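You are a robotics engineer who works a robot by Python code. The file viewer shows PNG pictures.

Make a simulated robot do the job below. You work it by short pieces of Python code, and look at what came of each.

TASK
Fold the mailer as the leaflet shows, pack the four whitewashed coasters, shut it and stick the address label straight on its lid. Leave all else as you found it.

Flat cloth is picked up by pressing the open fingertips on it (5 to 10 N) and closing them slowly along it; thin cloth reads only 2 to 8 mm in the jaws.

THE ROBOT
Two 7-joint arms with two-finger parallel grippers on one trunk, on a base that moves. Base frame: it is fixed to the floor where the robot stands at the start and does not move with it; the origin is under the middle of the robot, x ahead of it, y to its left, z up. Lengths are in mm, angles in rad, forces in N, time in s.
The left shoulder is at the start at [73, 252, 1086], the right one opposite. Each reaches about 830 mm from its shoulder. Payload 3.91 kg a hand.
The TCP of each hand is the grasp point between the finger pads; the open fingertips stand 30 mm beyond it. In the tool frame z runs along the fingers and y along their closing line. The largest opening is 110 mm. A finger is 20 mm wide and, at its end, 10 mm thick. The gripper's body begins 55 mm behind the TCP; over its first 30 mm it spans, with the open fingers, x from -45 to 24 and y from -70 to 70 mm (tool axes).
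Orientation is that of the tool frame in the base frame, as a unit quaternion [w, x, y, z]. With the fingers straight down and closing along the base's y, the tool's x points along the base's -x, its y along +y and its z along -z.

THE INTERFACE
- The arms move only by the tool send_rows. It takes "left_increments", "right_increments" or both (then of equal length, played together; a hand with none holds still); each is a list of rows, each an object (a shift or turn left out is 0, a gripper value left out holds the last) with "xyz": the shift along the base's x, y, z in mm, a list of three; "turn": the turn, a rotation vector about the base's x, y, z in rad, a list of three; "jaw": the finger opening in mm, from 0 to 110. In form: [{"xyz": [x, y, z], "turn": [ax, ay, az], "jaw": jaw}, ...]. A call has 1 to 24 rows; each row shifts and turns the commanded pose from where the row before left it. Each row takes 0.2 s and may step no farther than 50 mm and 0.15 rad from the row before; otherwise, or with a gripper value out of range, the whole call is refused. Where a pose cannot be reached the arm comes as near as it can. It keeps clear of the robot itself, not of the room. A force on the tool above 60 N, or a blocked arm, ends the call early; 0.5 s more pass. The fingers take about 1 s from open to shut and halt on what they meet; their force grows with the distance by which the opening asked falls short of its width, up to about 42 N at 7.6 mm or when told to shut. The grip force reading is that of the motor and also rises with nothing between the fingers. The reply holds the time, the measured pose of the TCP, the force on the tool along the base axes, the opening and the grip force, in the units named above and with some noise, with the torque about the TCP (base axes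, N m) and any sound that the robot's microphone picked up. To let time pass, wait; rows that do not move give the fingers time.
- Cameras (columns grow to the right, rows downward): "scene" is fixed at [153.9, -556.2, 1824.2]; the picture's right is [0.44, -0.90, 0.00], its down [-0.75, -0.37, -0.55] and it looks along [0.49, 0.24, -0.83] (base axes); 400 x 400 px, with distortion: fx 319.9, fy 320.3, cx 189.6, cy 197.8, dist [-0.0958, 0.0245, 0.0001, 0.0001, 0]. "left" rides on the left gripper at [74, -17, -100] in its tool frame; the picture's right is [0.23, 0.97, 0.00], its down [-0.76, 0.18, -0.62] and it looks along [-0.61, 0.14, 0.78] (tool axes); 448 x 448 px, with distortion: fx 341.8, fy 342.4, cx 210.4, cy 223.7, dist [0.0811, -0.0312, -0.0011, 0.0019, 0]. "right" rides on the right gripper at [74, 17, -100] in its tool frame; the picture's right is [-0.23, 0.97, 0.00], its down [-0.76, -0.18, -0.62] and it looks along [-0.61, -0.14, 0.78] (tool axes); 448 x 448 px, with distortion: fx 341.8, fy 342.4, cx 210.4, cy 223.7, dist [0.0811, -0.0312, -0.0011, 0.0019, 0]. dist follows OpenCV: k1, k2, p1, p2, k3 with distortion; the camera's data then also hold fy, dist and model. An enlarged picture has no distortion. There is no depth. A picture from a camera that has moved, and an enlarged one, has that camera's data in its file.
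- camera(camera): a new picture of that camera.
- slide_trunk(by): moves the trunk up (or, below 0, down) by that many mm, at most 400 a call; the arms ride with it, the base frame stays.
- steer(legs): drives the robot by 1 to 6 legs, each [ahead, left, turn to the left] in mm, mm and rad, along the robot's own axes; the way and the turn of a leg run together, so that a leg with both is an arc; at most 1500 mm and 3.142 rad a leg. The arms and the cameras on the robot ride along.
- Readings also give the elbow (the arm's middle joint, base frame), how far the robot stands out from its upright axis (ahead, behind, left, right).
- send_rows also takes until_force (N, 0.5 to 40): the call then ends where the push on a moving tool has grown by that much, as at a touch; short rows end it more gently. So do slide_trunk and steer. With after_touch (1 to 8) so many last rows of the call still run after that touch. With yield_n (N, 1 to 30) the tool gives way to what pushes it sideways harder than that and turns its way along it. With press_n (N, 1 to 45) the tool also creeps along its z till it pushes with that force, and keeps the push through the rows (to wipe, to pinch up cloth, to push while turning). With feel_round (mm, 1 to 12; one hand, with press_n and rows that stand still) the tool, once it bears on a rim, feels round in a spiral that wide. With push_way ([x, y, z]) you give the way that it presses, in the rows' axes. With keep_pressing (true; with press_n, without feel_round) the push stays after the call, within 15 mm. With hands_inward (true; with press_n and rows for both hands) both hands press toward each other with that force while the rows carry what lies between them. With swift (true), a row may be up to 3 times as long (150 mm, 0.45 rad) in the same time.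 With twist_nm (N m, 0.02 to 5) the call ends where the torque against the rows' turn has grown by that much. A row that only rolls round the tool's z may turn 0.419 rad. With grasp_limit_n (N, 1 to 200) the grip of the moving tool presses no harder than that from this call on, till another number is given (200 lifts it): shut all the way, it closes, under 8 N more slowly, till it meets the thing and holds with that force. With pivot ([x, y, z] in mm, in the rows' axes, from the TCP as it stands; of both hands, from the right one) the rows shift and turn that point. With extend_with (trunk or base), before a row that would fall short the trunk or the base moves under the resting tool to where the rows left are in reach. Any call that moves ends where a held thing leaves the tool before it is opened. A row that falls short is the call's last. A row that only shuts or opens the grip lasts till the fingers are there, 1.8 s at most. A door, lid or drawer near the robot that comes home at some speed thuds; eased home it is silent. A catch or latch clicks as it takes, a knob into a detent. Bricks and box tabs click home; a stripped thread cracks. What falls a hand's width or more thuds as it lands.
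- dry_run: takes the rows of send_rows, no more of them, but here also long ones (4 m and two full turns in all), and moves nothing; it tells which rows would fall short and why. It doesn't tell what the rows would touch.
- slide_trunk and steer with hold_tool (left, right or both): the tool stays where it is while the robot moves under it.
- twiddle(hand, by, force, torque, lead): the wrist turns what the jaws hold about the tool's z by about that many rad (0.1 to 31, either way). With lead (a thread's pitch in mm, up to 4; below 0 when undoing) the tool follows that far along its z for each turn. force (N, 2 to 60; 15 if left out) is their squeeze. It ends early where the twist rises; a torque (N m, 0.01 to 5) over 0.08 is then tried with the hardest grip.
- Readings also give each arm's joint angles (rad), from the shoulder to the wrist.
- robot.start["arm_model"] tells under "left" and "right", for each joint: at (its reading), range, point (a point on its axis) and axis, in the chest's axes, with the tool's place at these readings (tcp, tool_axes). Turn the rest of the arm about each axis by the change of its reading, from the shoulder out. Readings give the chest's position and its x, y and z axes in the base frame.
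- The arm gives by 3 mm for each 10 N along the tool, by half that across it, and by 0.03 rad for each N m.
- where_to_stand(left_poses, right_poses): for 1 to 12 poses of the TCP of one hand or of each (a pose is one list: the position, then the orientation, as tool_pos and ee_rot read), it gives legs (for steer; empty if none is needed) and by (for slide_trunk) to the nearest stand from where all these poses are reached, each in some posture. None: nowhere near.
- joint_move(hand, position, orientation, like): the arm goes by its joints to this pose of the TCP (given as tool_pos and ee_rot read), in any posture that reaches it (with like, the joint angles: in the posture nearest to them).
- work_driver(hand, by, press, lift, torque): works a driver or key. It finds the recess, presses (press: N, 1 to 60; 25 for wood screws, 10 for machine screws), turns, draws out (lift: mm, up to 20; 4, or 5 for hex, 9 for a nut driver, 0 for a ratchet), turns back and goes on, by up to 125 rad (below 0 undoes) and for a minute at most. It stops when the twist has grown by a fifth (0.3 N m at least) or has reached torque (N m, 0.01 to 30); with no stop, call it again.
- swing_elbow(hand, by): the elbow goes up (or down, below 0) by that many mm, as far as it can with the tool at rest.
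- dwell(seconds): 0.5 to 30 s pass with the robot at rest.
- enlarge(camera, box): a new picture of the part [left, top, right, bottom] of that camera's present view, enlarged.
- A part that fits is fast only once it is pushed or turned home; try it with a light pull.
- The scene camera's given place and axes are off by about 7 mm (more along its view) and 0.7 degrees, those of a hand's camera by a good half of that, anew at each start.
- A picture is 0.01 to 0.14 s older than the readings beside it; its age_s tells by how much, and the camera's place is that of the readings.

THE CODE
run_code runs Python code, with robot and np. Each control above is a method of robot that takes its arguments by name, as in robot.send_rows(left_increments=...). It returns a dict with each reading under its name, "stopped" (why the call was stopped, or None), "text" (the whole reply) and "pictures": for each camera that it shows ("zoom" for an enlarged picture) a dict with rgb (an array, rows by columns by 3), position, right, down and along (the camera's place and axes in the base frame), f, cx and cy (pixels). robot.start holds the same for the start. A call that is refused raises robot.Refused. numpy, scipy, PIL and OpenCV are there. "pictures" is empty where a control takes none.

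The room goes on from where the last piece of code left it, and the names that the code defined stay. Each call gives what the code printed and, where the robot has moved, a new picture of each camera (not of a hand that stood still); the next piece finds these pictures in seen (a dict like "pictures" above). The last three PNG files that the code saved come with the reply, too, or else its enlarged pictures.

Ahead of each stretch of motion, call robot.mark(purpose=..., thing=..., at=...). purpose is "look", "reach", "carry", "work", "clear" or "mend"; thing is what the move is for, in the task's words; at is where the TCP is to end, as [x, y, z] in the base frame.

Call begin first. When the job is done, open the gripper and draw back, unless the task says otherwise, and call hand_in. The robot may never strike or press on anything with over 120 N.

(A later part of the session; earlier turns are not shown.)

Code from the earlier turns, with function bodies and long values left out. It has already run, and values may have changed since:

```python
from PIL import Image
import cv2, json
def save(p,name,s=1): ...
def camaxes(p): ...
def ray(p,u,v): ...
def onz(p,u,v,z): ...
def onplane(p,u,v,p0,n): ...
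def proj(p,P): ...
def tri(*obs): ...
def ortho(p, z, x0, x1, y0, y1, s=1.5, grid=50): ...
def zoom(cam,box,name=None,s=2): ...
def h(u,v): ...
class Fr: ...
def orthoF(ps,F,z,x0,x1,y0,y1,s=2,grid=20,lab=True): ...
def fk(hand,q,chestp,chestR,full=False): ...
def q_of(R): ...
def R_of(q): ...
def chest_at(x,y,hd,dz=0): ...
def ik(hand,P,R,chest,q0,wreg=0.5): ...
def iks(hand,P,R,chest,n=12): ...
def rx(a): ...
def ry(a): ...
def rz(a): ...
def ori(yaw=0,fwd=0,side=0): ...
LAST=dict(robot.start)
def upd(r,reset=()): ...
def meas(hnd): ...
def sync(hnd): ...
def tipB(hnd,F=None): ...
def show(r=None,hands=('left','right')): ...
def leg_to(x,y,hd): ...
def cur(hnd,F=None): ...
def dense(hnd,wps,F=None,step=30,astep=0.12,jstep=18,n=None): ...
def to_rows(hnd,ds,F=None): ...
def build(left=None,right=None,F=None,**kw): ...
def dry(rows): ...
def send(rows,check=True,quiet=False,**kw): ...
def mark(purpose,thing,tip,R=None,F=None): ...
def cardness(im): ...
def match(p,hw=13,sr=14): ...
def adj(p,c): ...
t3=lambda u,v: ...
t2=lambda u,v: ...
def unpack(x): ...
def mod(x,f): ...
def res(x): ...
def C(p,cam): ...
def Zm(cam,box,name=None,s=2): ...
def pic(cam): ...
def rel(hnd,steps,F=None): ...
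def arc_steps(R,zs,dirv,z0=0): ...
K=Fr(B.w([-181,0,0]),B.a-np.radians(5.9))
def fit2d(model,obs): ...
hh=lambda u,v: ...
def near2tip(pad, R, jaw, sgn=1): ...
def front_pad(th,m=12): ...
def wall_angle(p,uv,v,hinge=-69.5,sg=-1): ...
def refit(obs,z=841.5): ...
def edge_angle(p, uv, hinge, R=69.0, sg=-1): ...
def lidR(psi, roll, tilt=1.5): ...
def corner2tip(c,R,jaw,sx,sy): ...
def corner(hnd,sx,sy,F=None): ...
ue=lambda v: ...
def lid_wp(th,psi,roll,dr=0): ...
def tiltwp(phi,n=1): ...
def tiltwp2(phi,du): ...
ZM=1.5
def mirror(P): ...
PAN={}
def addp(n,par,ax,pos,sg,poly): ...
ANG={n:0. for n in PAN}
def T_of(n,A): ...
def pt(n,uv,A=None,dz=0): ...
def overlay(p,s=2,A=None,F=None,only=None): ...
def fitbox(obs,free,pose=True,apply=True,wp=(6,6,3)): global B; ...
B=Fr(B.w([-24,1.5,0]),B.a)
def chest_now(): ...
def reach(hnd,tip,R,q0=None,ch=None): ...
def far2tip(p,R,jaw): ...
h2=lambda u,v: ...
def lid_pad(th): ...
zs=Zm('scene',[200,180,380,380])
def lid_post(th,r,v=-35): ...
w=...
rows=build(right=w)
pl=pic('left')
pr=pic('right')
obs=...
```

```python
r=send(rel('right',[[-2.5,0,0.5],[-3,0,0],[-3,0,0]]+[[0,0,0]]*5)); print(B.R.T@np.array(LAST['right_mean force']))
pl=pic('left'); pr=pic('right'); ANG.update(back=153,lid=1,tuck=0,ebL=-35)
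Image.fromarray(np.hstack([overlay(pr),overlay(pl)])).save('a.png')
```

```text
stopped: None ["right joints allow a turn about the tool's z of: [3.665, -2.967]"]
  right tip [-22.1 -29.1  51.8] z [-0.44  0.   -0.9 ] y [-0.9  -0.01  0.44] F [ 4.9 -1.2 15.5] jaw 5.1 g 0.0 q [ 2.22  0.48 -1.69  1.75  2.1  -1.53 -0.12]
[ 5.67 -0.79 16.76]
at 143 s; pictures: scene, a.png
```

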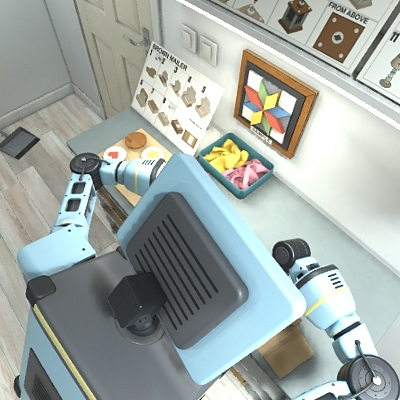

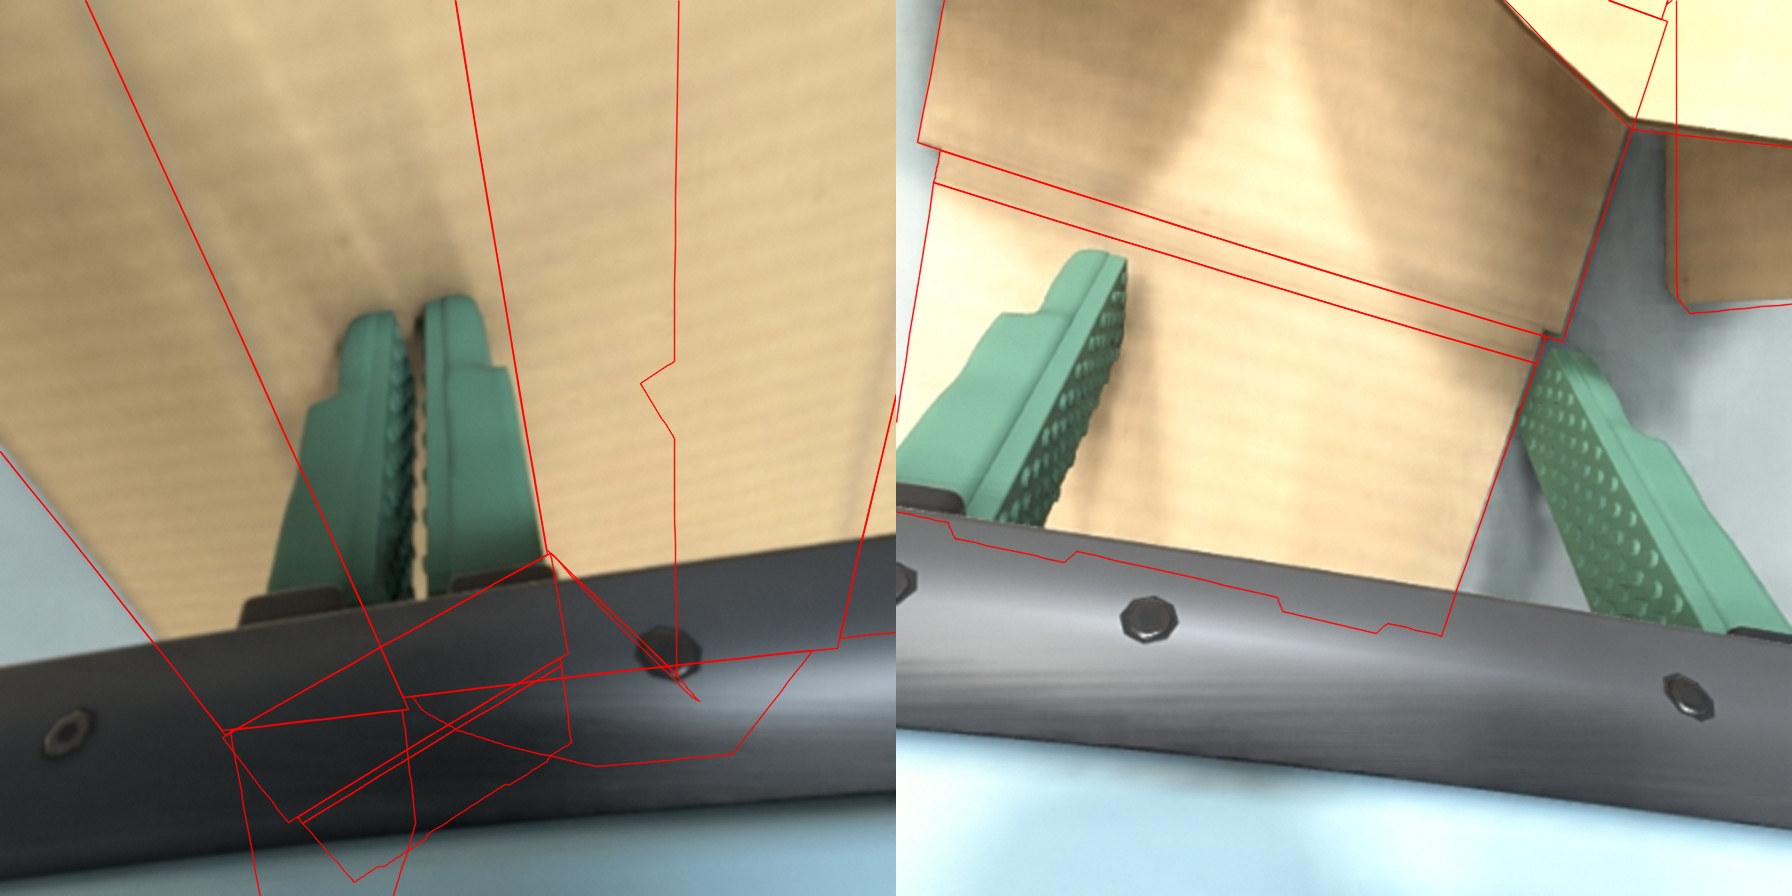

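```python
off=np.array([5,0,6.])  # commanded pose lies this far inside the measured one
w=[(lid_post(a,r_,v)[0]+off,lid_post(a,r_,v)[1],j,1) for a,r_,v,j in[(148,100,-30,6),(143,115,-30,6),(140,145,-30,8),(137,180,-32,12),(135,212,-34,18)]]
w+=[(lid_pad(a)[0]+off-[0,0,4],lid_pad(a)[1],lid_pad(a)[2],1) for a in(132,125,118,111,104,97,90,84,78,73)]
w+=[(lid_pad(73)[0]+off+[6,-5,25],None,None,1),(lid_pad(73)[0]+off+[0,-25,50],ori(85,0,10),None,1)]
mark('clear','mailer lid',w[-1][0],w[-1][1])
r=send(build(right=w)); show(None,['left'])
pl=pic('left'); pr=pic('right'); zs=Zm('scene',[200,180,380,380]); ANG.update(back=84,lid=2,tuck=0,ebL=-25,ebR=-25)
Image.fromarray(np.hstack([overlay(pr),overlay(pl)])).save('a.png'); Image.fromarray(overlay(zs)).save('b.png')
```

```text
stopped: None ["right joints allow a turn about the tool's z of: [3.491, -2.793]"]
  right tip [105.6 -61.7 285.1] z [-0.01  0.17 -0.99] y [-1.    0.09  0.03] F [0.8 1.1 0. ] jaw 78.3 g 0.1 q [ 2.6   0.52 -1.51  1.42  2.04 -1.76 -0.26]
  left tip [-23.7 200.    5.3] z [ 0.06 -0.53 -0.85] y [-1.   -0.08 -0.02] F [-7.4 -2.  28.6] jaw 89.4 g 0.1 q [ 1.83  0.96 -1.38  1.99 -1.36  1.17 -0.78]
at 146 s; pictures: scene, right, a.png, b.png
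```

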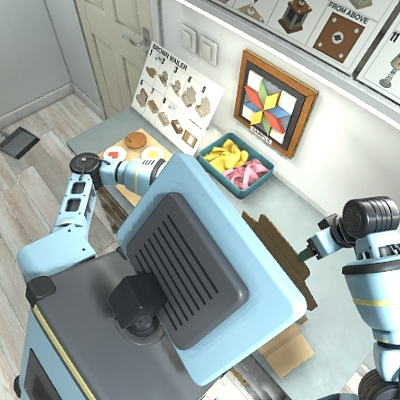

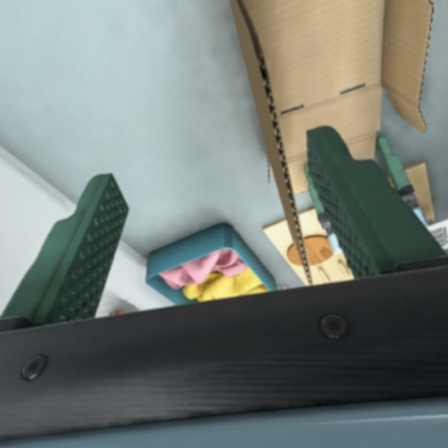

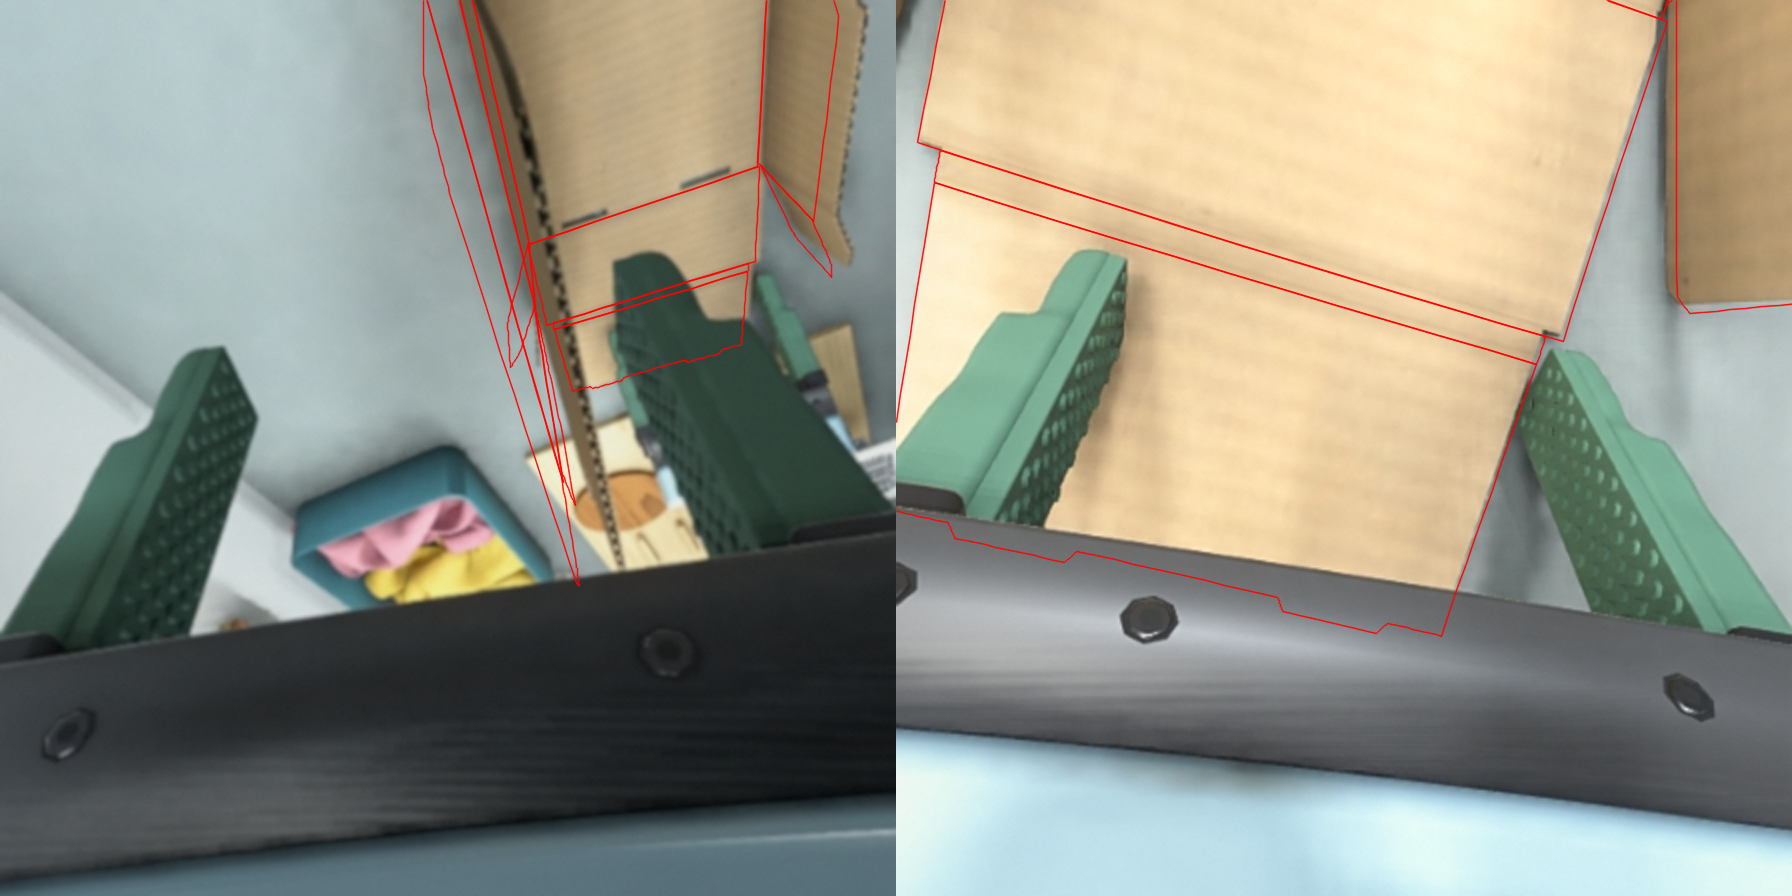

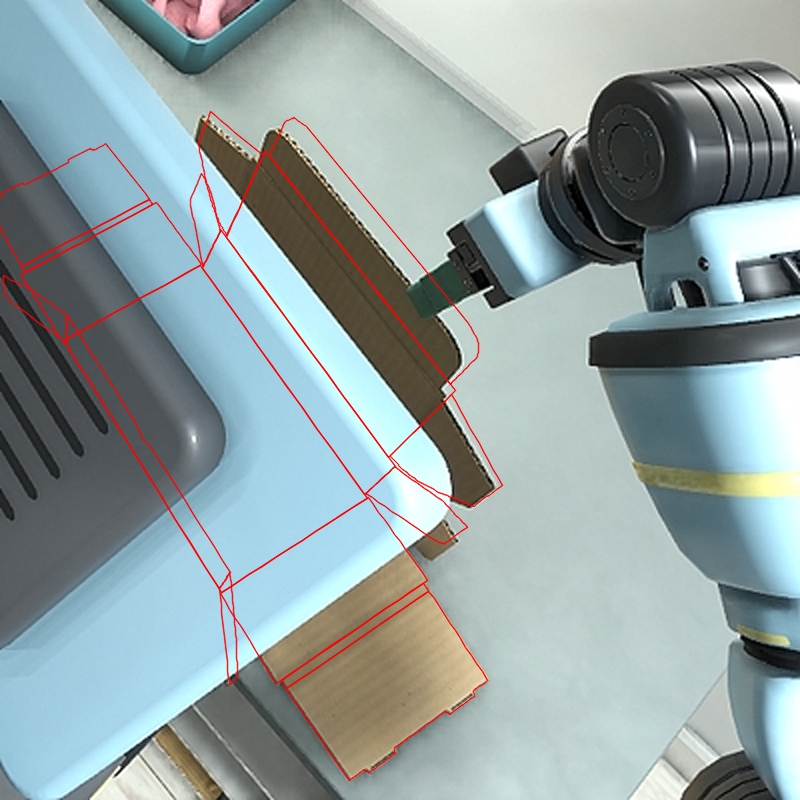

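```python
obs=[('outL',(-70.8,183.3),pl,h2(1558,334)),('outL',(70.8,183.3),pl,h2(919,142)),('efL',(-76.5,175.5),pl,h2(1680,305)),
('front',(-138.8,110.5),pr,hh(838,216)),('efL',(-120.5,175.5),pr,hh(849,265)),('front',(-138.8,11),pr,hh(864,10)),('floor',(-51,107.2),pr,hh(730,171)),('floor',(51,107.2),pr,hh(561,225)),('ebL',(120.5,175.5),pr,hh(538,365)),
('innR',(63.5,-257.3),zs,hh(488,681)),('innR',(-63.5,-257.3),zs,hh(351,779)),('dustL',(245.5,162.5),zs,hh(203,116)),('dustR',(245.5,-162.5),zs,hh(495,488)),('dustR',(197.5,-162.5),zs,hh(470,508)),('lid',(273.4,-103),zs,hh(444,393)),('tuck',(336.3,81),zs,hh(277,129)),('ebR',(120.5,-175.5),zs,hh(458,541)),('ebR',(76.5,-175.5),zs,hh(433,561))]
fitbox(obs,['front','back','lid','tuck','efL','ebL','ebR'],wp=(3,3,1)); print(K.l(B.o),np.degrees(B.a-K.a))
```

```text
shift [-0.   0.6  0.2] {'front': np.float64(78.5), 'back': np.float64(82.4), 'lid': np.float64(8.1), 'tuck': np.float64(5.6), 'efL': np.float64(-23.7), 'ebL': np.float64(-7.9), 'ebR': np.float64(-9.9)} res [[1.8, 2.5], [0.3, 1.6], [3.1, 3.0], [-1.1, -1.8], [-1.5, 0.9], [1.1, -1.4], [-3.0, -1.6], [-2.9, 1.3], [0.2, 2.3], [0.0, -2.1], [-1.1, 0.5], [-0.4, -1.2], [-0.4, 0.4], [0.6, -0.9], [0.8, 1.9], [3.8, 6.5], [-0.9, 0.8], [-0.1, -1.7]]
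[120.8  37.8   0. ] -11.011351878731123
at 146 s; pictures: none, as the robot has not moved
```

```python
RL=ori(90,0,-20); tl,Rl,_=cur('left'); offL=np.array([-2,0,12.])
Lw=[(tl+offL+[0,3,20],None,None,1),(np.array([-30,190,95])+offL,ori(92,0,-26),70,3),(np.array([-76,90,98])+offL,RL,46,4),(np.array([-76,88,82])+offL,RL,46,1)]
Rw=[([150,-200,270],ori(50,0,20),20,7),([150,-260,230],ori(30,0,25),0,3)]
rows=build(left=Lw,right=Rw); print(dry(rows))
mark('reach','mailer front wall',[-76,62,8],RL)
r=send(rows)
pl=pic('left'); pr=pic('right'); Image.fromarray(np.hstack([overlay(pr),overlay(pl)])).save('a.png')
```

```text
(10, 'every row is in reach')
stopped: None ["left joints allow a turn about the tool's z of: [2.793, -3.316]", "right joints allow a turn about the tool's z of: [2.793, -3.316]"]
  left tip [-78.3  86.6  82.7] z [-0.03 -0.33 -0.94] y [-1.   -0.02  0.04] F [ 0.3 -0.1 -0.3] jaw 46.1 g 0.0 q [ 2.09  0.62 -1.4   2.16 -1.38  1.4  -0.23]
  right tip [ 152.7 -258.4  231.6] z [-0.    0.43 -0.9 ] y [-0.5   0.78  0.37] F [-0.3  0.2  0. ] jaw 0.3 g 32.1 q [ 2.5   1.08 -1.55  1.52  2.08 -1.64  0.24]
at 149 s; pictures: scene, right, left, a.png
```

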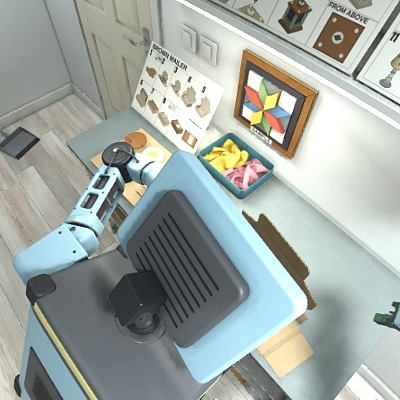

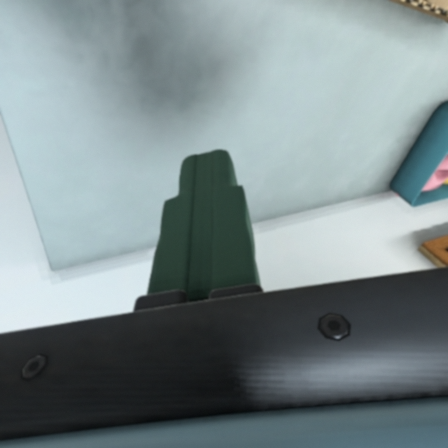

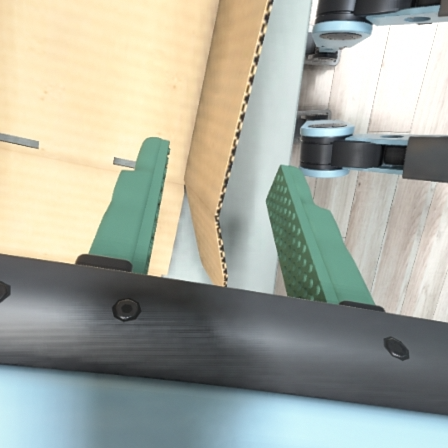

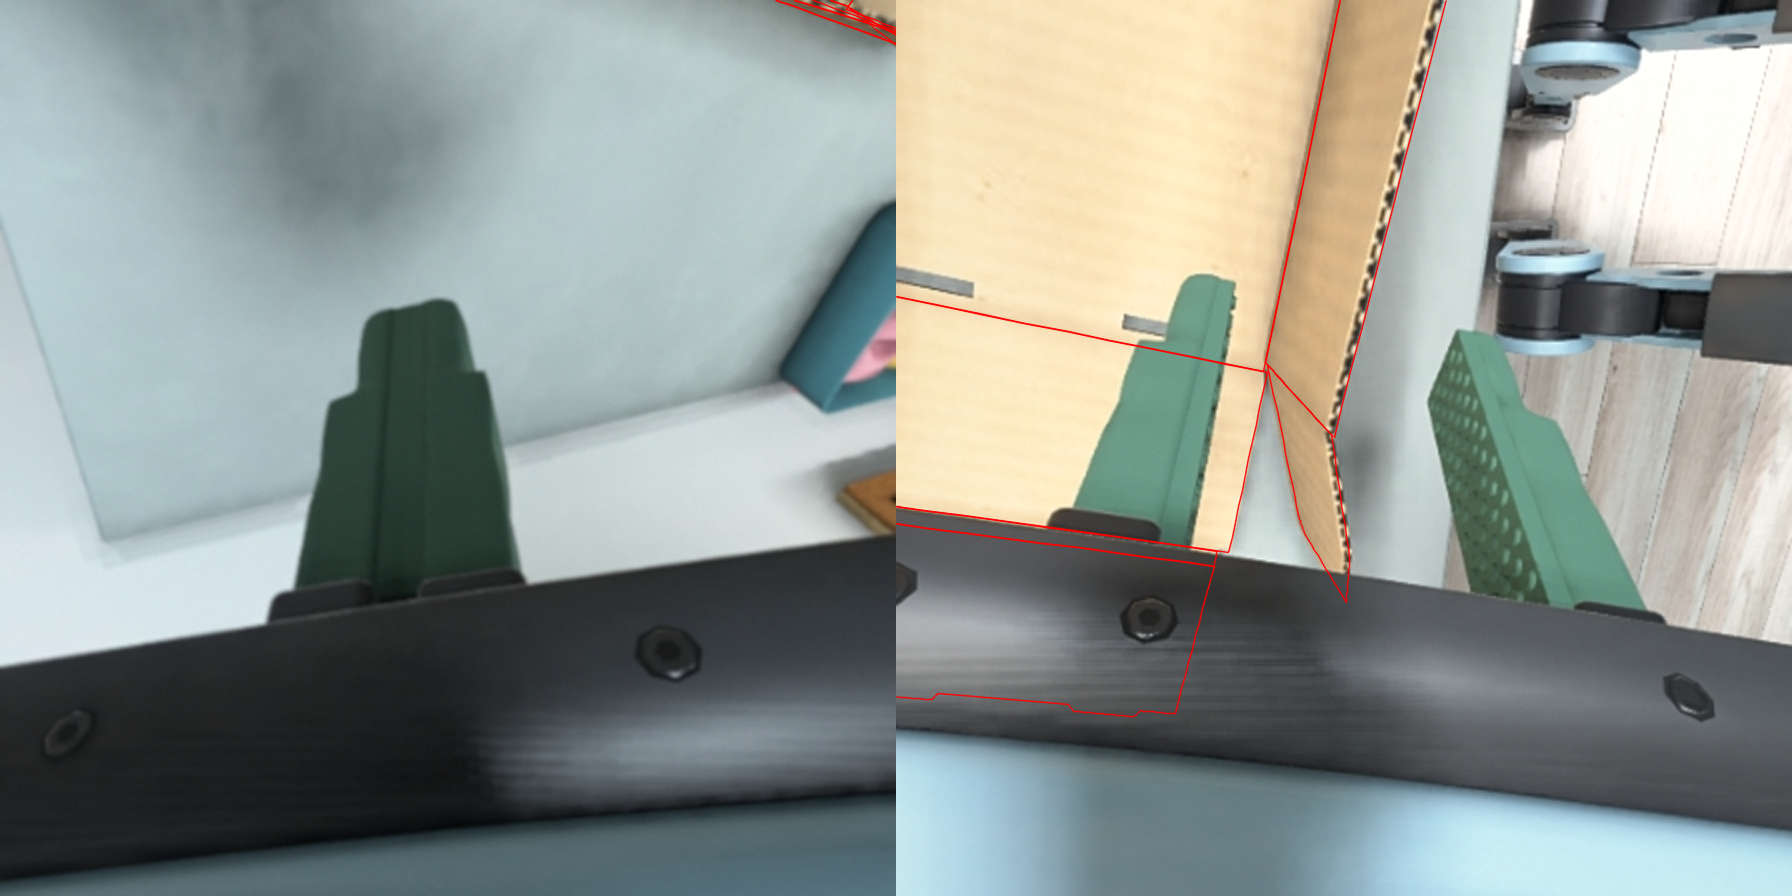

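```python
r=send(build(left=[([-78,64,16],RL,28,4)]),quiet=True)
r=send(build(left=[([-78,60,1],RL,None,5)]),until_force=3)
tl,Rl,_=cur('left')
r=send(build(left=[(tl+[4.5,0,0],None,14,2),(tl+[8.5,0,0],None,0,2),(None,None,None,3)]))
pl=pic('left'); ANG['front']=90; Image.fromarray(overlay(pl)).save('a.png')
```

```text
stopped: stopped in row 5 (left hand): the force on the tool changed by as much as was asked; the commanded pose now lies on the row's line, as far along as the tool got ["left joints allow a turn about the tool's z of: [2.793, -3.142]", "stopped in row 5 (left hand): the force on the tool changed by as much as was asked; the commanded pose now lies on the row's line, as far along as the tool got"]
  left tip [-77.2  60.8   6.1] z [-0.01 -0.34 -0.94] y [-1.    0.    0.01] F [-0.4  0.4  0.6] jaw 28.3 g 0.4 q [ 1.97  0.57 -1.52  2.17 -1.61  1.27 -0.21]
stopped: None ["left joints allow a turn about the tool's z of: [2.793, -3.142]"]
  left tip [-68.5  61.9   5.8] z [ 0.   -0.34 -0.94] y [-1.    0.   -0.01] F [-1.5 -0.1  2.7] jaw 2.6 g 42.0 q [ 1.96  0.57 -1.52  2.14 -1.61  1.27 -0.23]
at 153 s; pictures: scene, left, a.png
```

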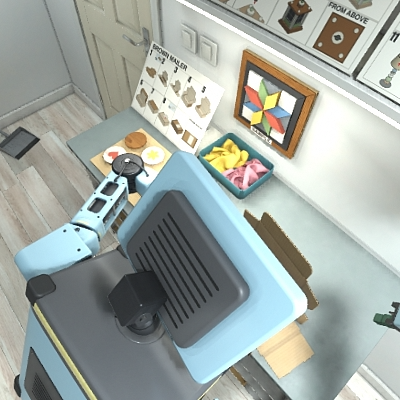

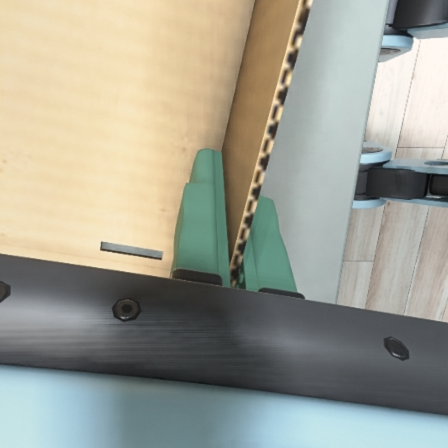

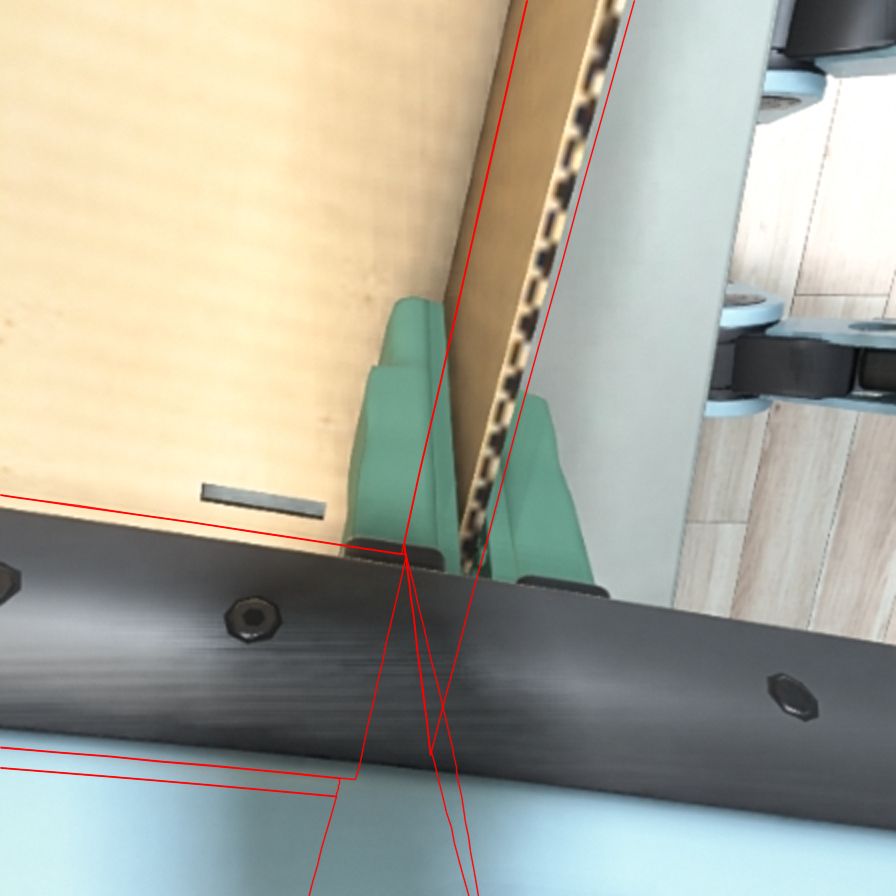

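```python
tl,Rl,_=cur('left'); hold_t=np.array([-69.5,tl[1]-0.5,tl[2]+0.7]); hold_R=Rl.copy()
Bn=Fr(K.w([165,-45,0]),K.a); Q=B.R.T@Bn.R
RE=ori(0,0,45)
Lw=[(tl+[0,0,1],None,None,1),(B.l(Bn.w(hold_t)),Q@hold_R,None,9)]
Rw=[(B.l(Bn.w([120,-250,170])),Q@ori(15,0,35),None,5),(B.l(Bn.w([115,-225,70])),Q@RE,None,5)]
rows=build(left=Lw,right=Rw); print(dry(rows))
robot.mark(purpose='carry',thing='mailer, square on the counter',at=(Bn.w(hold_t)+[0,0,28]).round(1).tolist())
r=send(rows,quiet=True); B=Bn; show(r)
pl=pic('left'); pr=pic('right'); zs=Zm('scene',[240,200,380,380]); Image.fromarray(np.hstack([overlay(pr),overlay(pl)])).save('a.png'); Image.fromarray(overlay(zs)).save('b.png')
```

```text
(10, 'every row is in reach')
stopped: None ["left joints allow a turn about the tool's z of: [2.967, -2.967]", "right joints allow a turn about the tool's z of: [3.142, -3.142]"]
  left tip [-71.2  60.5   7.6] z [ 0.   -0.35 -0.94] y [-1. -0. -0.] F [-0.5  0.3  0. ] jaw 2.6 g 42.7 q [ 1.96  0.27 -1.52  1.91 -1.71  1.27  0.04]
  right tip [ 113.6 -227.6   70.4] z [ 0.    0.71 -0.71] y [-0.    0.71  0.71] F [-0.2 -0.7 -0.5] jaw 0.3 g 32.5 q [ 2.06  1.02 -1.56  1.12  2.34 -1.46  0.06]
at 157 s; pictures: scene, right, left, a.png, b.png
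```

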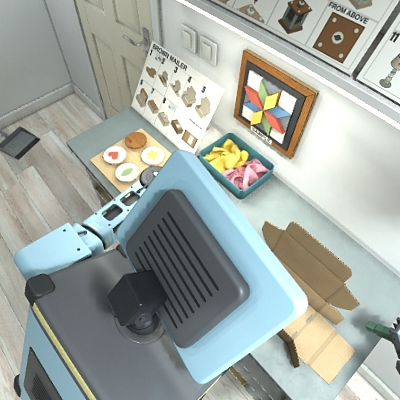

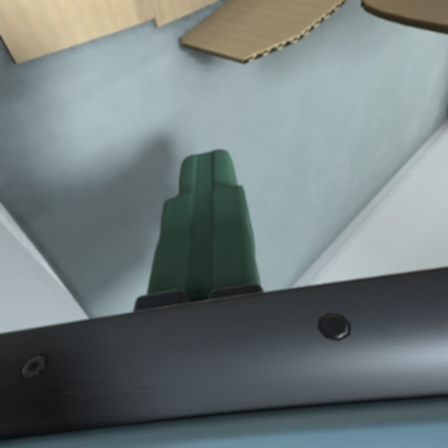

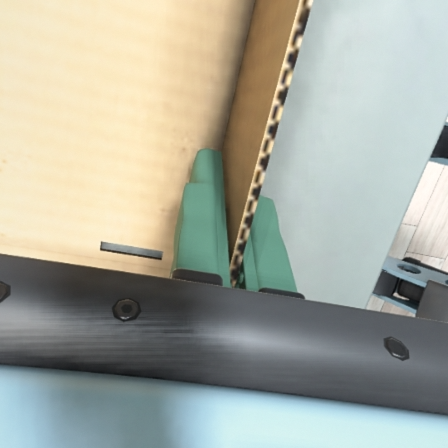

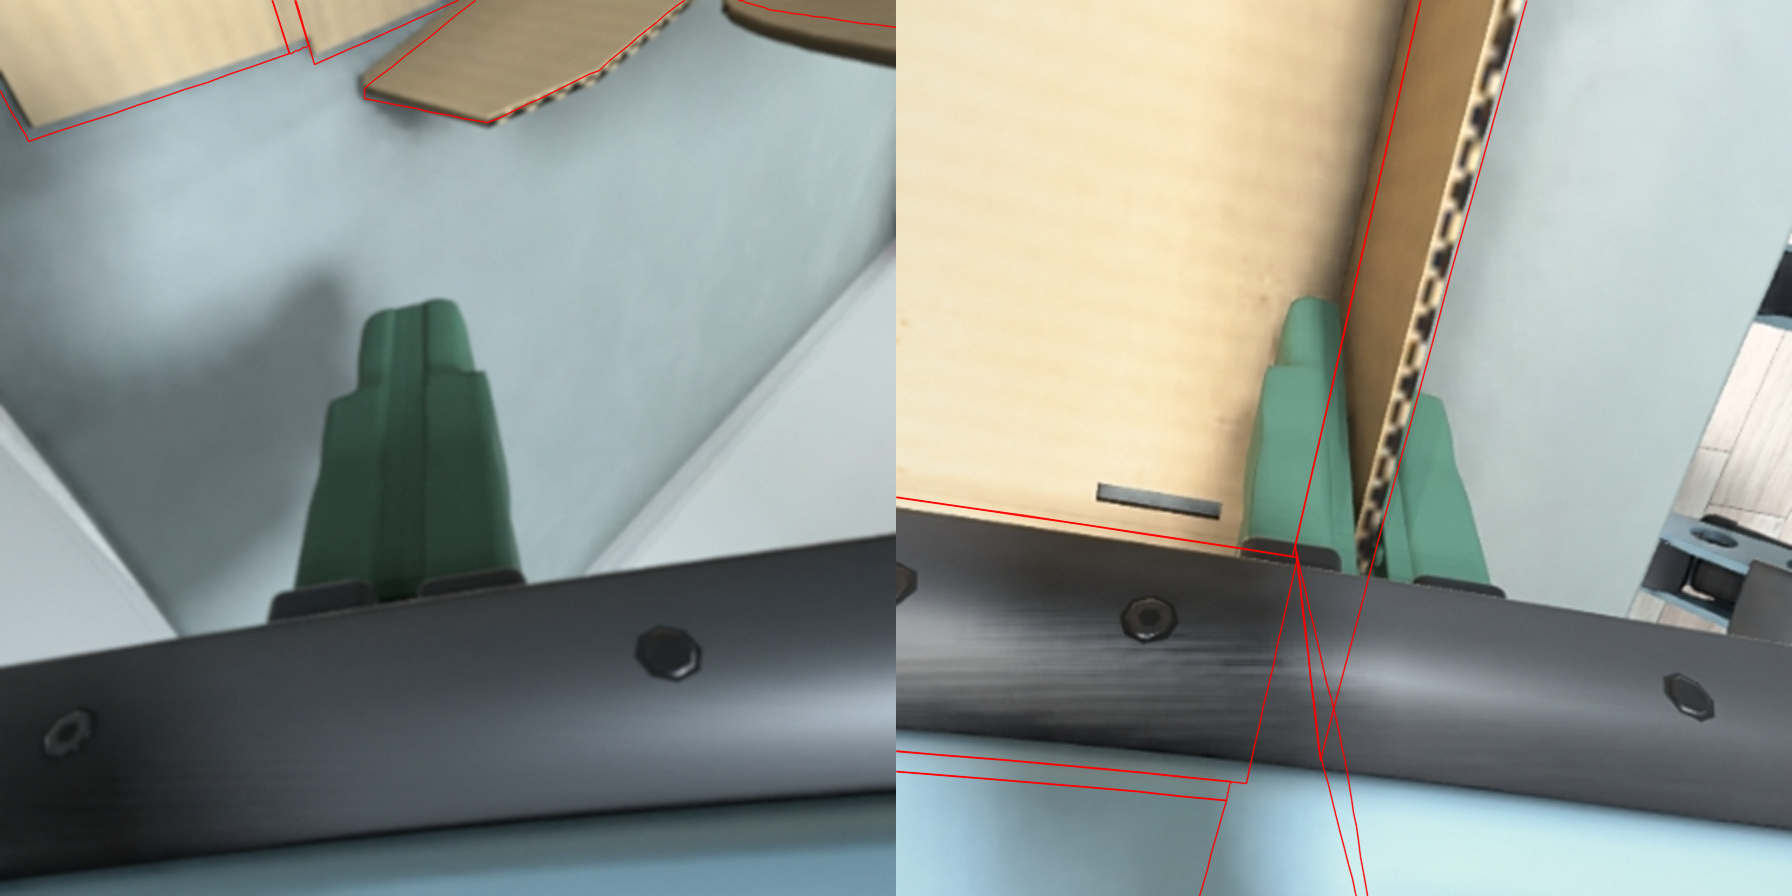

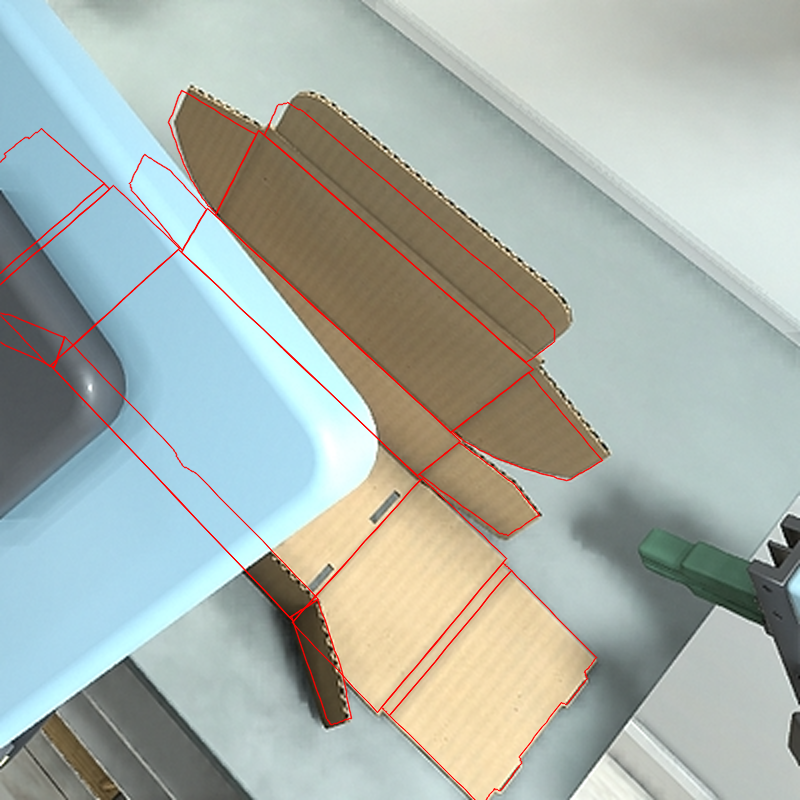

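```python
obs=[('innR',(63.5,-257.3),pr,hh(33,125)),('outR',(70.8,-183.3),pr,hh(315,54)),('ebR',(76.5,-175.5),pr,hh(362,88)),('ebR',(120.5,-175.5),pr,hh(490,122)),
('floor',(-51,107.2),pl,h2(1220,511)),('floor',(-22,107.2),pl,h2(1098,492)),
('innR',(63.5,-257.3),zs,hh(595,658)),('outR',(-70.8,-183.3),zs,hh(377,714)),('floor',(51,-107.2),zs,hh(398,493)),('floor',(22,-107.2),zs,hh(372,521)),('dustL',(245.5,162.5),zs,hh(190,86)),('dustR',(245.5,-162.5),zs,hh(610,455)),('lid',(273.4,-103),zs,hh(541,362)),('lid',(273.4,103),zs,hh(268,126)),('tuck',(336.3,81),zs,hh(312,94)),('ebR',(120.5,-175.5),zs,hh(541,516)),('efR',(-120.5,-175.5),zs,hh(348,720)),('front',(-138.8,-110.5),zs,hh(315,599))]
fitbox(obs,['back','lid','tuck','ebR','efR'],wp=(3,3,1)); print(K.l(B.o),np.degrees(B.a-K.a))
def boxpts(x0,x1,y0,y1,z0,z1,d=6):
    g=[np.linspace(a,b,max(2,int(abs(b-a)/d)+1)) for a,b in((x0,x1),(y0,y1),(z0,z1))]
    P=np.stack(np.meshgrid(*g,indexing='ij'),-1).reshape(-1,3)
    m=np.zeros(len(P),bool)
    for i,gg in enumerate(g): m|=(P[:,i]==gg[0])|(P[:,i]==gg[-1])
    return P[m]
def handpts(hnd,tip,R,jaw):
    w=jaw/2; parts={}
    parts['fing']=np.vstack([boxpts(-10,10,s*w,s*(w+t),a,b,4) for s in(1,-1) for t,a,b in((10,8,30),(15,-25,8),(19,-55,-25))])
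    parts['body']=np.vstack([boxpts(-24,24,-max(62,w+15),max(62,w+15),-110,-55),boxpts(-47,-24,-28,28,-125,-68),boxpts(-45,45,-45,45,-140,-110)])
    cy=17 if hnd=='right' else -17; sg=1 if hnd=='right' else -1
    A=np.array([[-0.23*sg,0.97,0],[-0.76,-0.18*sg,-0.62],[-0.61,-0.14*sg,0.78]])
    parts['cam']=np.vstack([boxpts(-22,22,-22,22,-26,2)@A+[74,cy,-100],boxpts(40,75,cy-8,cy+8,-135,-120)])
    d=np.random.default_rng(0).normal(size=(300,3)); parts['wrist']=d/np.linalg.norm(d,axis=1)[:,None]*66+[0,0,-190]
    return {k:(v-[0,0,30])@R.T+tip for k,v in parts.items()}
def pdist(P,n,A=None):
    R,t=T_of(n,A or ANG); Q=(P-t)@R; poly=np.array(PAN[n]['poly'],float); q=Q[:,:2]
    dmin=np.full(len(P),1e9); ins=np.zeros(len(P),bool)
    for a,b in zip(poly,np.roll(poly,-1,0)):
        e=b-a; s=np.clip((q-a)@e/(e@e),0,1); dmin=np.minimum(dmin,np.linalg.norm(q-a-s[:,None]*e,axis=1))
        if a[1]!=b[1]: ins^=((a[1]>q[:,1])!=(b[1]>q[:,1]))&(q[:,0]<a[0]+(q[:,1]-a[1])*e[0]/e[1])
    return np.hypot(np.where(ins,0,dmin),Q[:,2]-ZM)
def clear(hnd,tip,R,jaw,A=None,skip=(),lim=12,other=None):
    H=handpts(hnd,np.array(tip,float),R,jaw); out=[]
    for k,P in H.items():
        for n in PAN:
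            if (k,n) in skip: continue
            d=pdist(P,n,A).min()
            if d<lim: out.append(f'{k}-{n}:{d:.0f}')
        if P[:,2].min()<lim: out.append(f'{k}-table:{P[:,2].min():.0f}')
    if other is not None:
        from scipy.spatial import cKDTree
        O=cKDTree(np.vstack(list(handpts(*other).values()))); d=O.query(np.vstack(list(H.values())))[0].min()
        if d<40: out.append(f'hand:{d:.0f}')
    return out
def ear_wp(n,eps,R,A,r=44,hgt=22,gap=1.5):
    # tip centre such that the closed fingertip just bears on the ear's outer face
    A=dict(A); A[n]=eps; s=1 if n[-1]=='L' else -1; f=1 if n[1]=='b' else -1
    c=pt(n,(f*(69.5+hgt),s*(110.5+r)),A); nrm=-T_of(n,A)[0][:,2]
    sup=10*abs(nrm@R[:,0])+10*abs(nrm@R[:,1])
    return c+nrm*(sup+gap),A
tl,Rl,_=cur('left')
for eps in(-15,0,20,45,70,90,110,130,150):
    R=ori(0,float(np.interp(eps,[60,130],[0,14])),45)
    A=dict(ANG,back=float(np.interp(eps,[-15,0,90,150],[82,88,82,77])))
    t,A=ear_wp('ebR',eps,R,A); print(eps,t.round(0),clear('right',t,R,0,A,other=('left',tl,Rl,3)))
```

```text
shift [-0.7  0.  -0.2] {'back': np.float64(79.8), 'lid': np.float64(8.4), 'tuck': np.float64(3.7), 'ebR': np.float64(-8.9), 'efR': np.float64(-30.1)} res [[-2.5, 2.2], [-0.8, 1.6], [-0.7, 0.6], [-1.5, 0.2], [1.0, 2.8], [0.5, 2.6], [0.3, 1.0], [-0.9, -0.5], [-1.2, -1.3], [-1.1, -1.0], [-1.1, -0.9], [-1.3, -0.3], [-0.2, -0.3], [-0.8, -1.7], [4.1, 4.5], [-1.1, 0.0], [-0.1, -0.4], [1.6, 0.8]]
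[164.32 -44.96   0.  ] -0.1985310838998356
-15 [  95. -150.   20.] ['fing-ebR:0', 'body-dustR:6']
0 [  82. -154.   23.] ['fing-ebR:1', 'body-dustR:9']
20 [  69. -157.   24.] ['fing-ebR:1', 'body-dustR:10']
45 [  50. -151.   25.] ['fing-ebR:1', 'body-dustR:6']
70 [  35. -137.   28.] ['fing-ebR:1']
90 [  29. -120.   29.] ['fing-ebR:1']
110 [  29. -105.   31.] ['fing-ebR:1']
130 [ 34. -90.  31.] ['fing-ebR:1']
150 [ 44. -78.  30.] ['fing-ebR:1']
at 157 s; pictures: none, as the robot has not moved
```

```python
r=upd(robot.send_rows(left_increments=[{'xyz':[0,0,0]}]*3,press_n=8,push_way=[0,0,-1],keep_pressing=True))
def backear(n,eps):
    s=1 if n[-1]=='L' else -1
    R=ori(0,float(np.interp(eps,[60,130],[0,14])),-s*float(np.interp(eps,[45,110],[52,42])))
    A=dict(ANG,back=float(np.interp(eps,[-15,0,45,90,150],[81,87,87,81,75])))
    t,A=ear_wp(n,eps,R,A); return t,R,A
t0,R0,_=backear('ebR',-15)
w=[(t0+[14,-25,10],R0,None,3),(t0+[12,0,0],R0,None,2)]+[backear('ebR',e)[:2]+(None,1) for e in(-12,2,16,30,45,60,75,90,105,118,130,141,150)]+[(None,None,None,4)]
rows=build(right=w); print(dry(rows))
mark('work','fold the right back ear in',*backear('ebR',150)[:2])
r=send(rows); print(B.R.T@np.array(LAST['right_mean force'])); show(None,['left'])
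A=backear('ebR',150)[2]; pr=pic('right'); zs=Zm('scene',[260,250,360,350]); Image.fromarray(np.hstack([overlay(pr,A=A),cv2.resize(overlay(zs,A=A),(896,896))])).save('a.png')
```

```text
(22, 'every row is in reach')
stopped: None ["right joints allow a turn about the tool's z of: [2.618, -3.665]"]
  right tip [ 44.9 -77.2  32.4] z [ 0.24  0.65 -0.72] y [-0.    0.74  0.67] F [-0.5 -0.4  0.8] jaw 0.3 g 32.9 q [ 2.06  1.17 -1.69  1.95  1.92 -0.75  0.69]
[-0.14 -0.95  0.64]
  left tip [-70.4  60.5   6.4] z [ 0.01 -0.34 -0.94] y [-1.   -0.01 -0.  ] F [1.4 1.9 8.2] jaw 2.6 g 42.4 q [ 1.96  0.27 -1.53  1.91 -1.72  1.27  0.04]
at 162 s; pictures: scene, right, a.png
```

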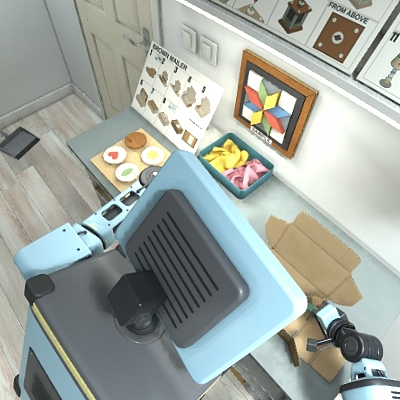

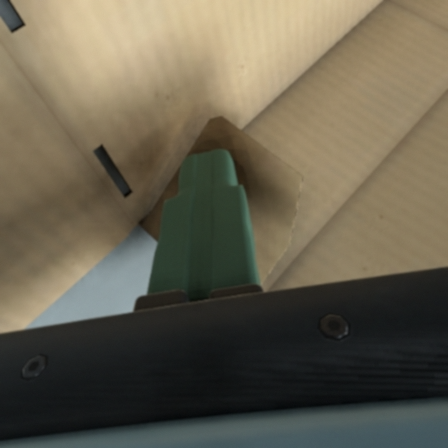

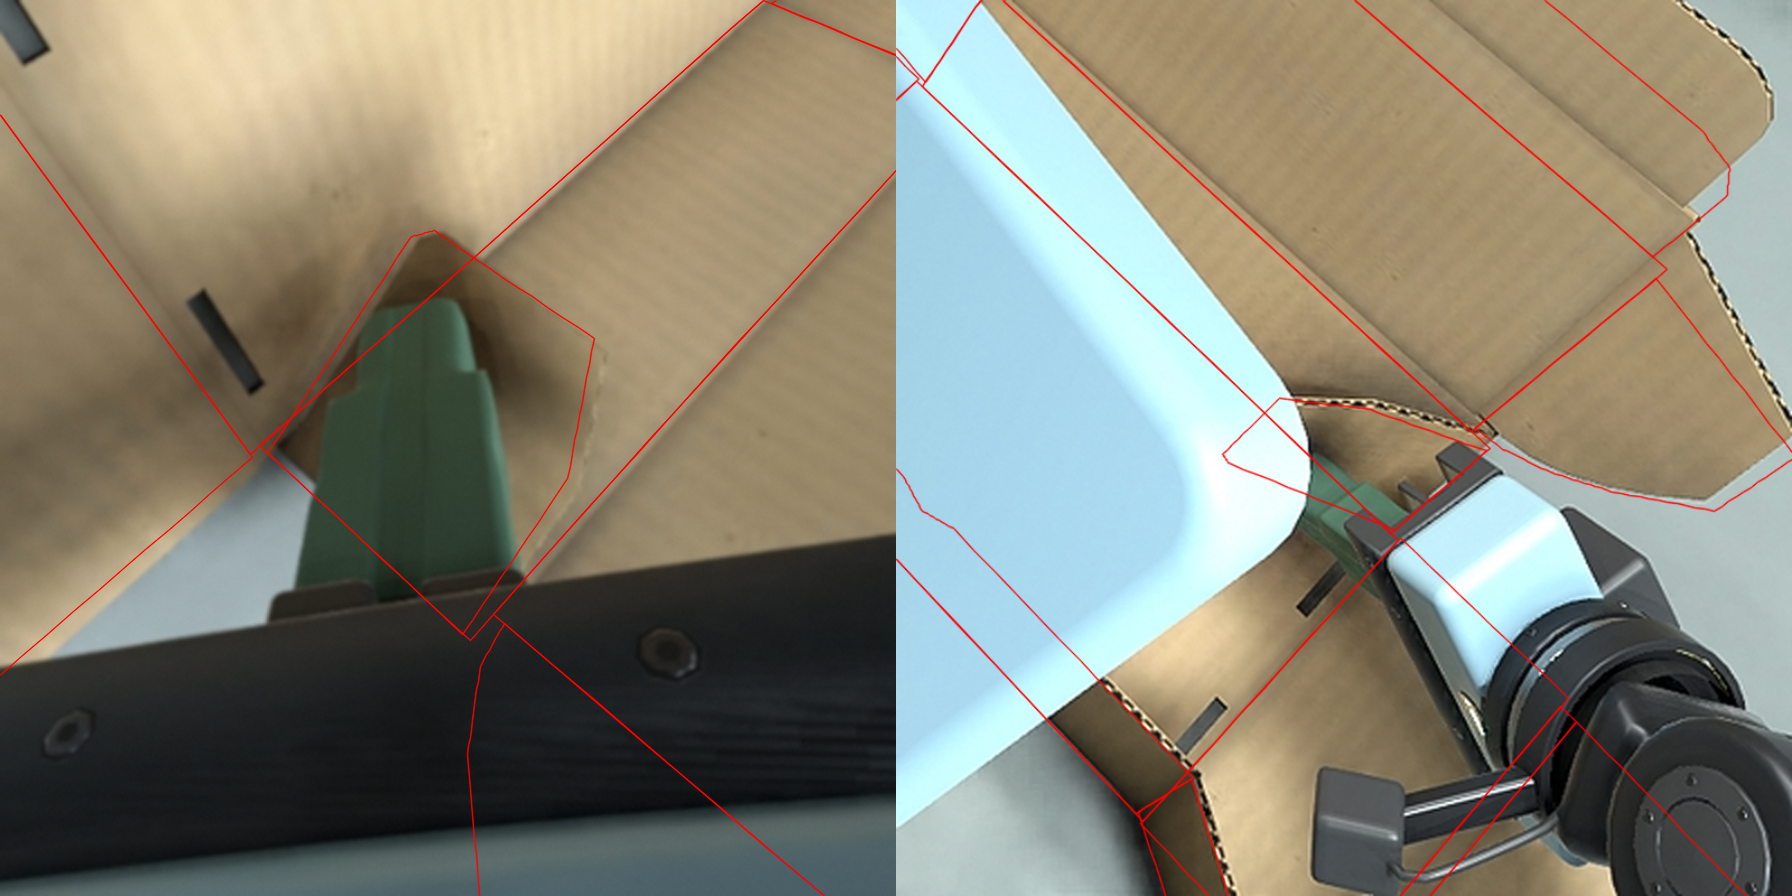

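```python
def frontear(n,eps):
    s=1 if n[-1]=='L' else -1
    R=ori(0,0,-s*35); t,A=ear_wp(n,eps,R,dict(ANG,front=90,ebR=82,ebL=82),r=44,hgt=24); return t,R,A
tl,Rl,_=cur('left')
for e in(-30,-10,20,50,80,110,135,152):
    t,R,A=frontear('efR',e); print(e,t.round(0),clear('right',t,R,0,A,other=('left',tl,Rl,3)))
R0=frontear('efR',0)[1]
w=[backear('ebR',e)[:2]+(None,1) for e in(135,115,95,75)]+[([20,-165,30],ori(0,0,42),None,1),([-20,-195,34],ori(0,0,38),None,2),([-90,-205,34],R0,None,3),([-128,-185,28],R0,None,2),([-130,-155,25],R0,None,1)]
rows=build(right=w); print(dry(rows))
mark('reach','right front ear',[-130,-155,25],R0)
r=send(rows); zs=Zm('scene',[250,250,370,370]); ANG.update(ebR=82); Image.fromarray(overlay(zs)).save('a.png')
```

```text
-30 [-104. -141.   25.] ['fing-efR:0']
-10 [ -90. -152.   25.] ['fing-efR:0']
20 [ -67. -157.   25.] ['fing-efR:1']
50 [ -45. -150.   26.] ['fing-efR:1']
80 [ -28. -129.   26.] ['fing-efR:2']
110 [ -24. -107.   26.] ['fing-efR:1']
135 [-28. -90.  26.] ['fing-efR:2']
152 [-36. -78.  26.] ['fing-efR:1']
(13, 'every row is in reach')
stopped: None ["right joints allow a turn about the tool's z of: [2.443, -3.491]"]
  right tip [-128.5 -155.1   26.2] z [ 0.    0.58 -0.82] y [0.   0.82 0.58] F [ 0.2 -0.7  0.7] jaw 0.3 g 32.2 q [ 1.96  1.62 -1.55  2.31  1.99 -1.09  0.58]
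at 165 s; pictures: scene, right, a.png
```

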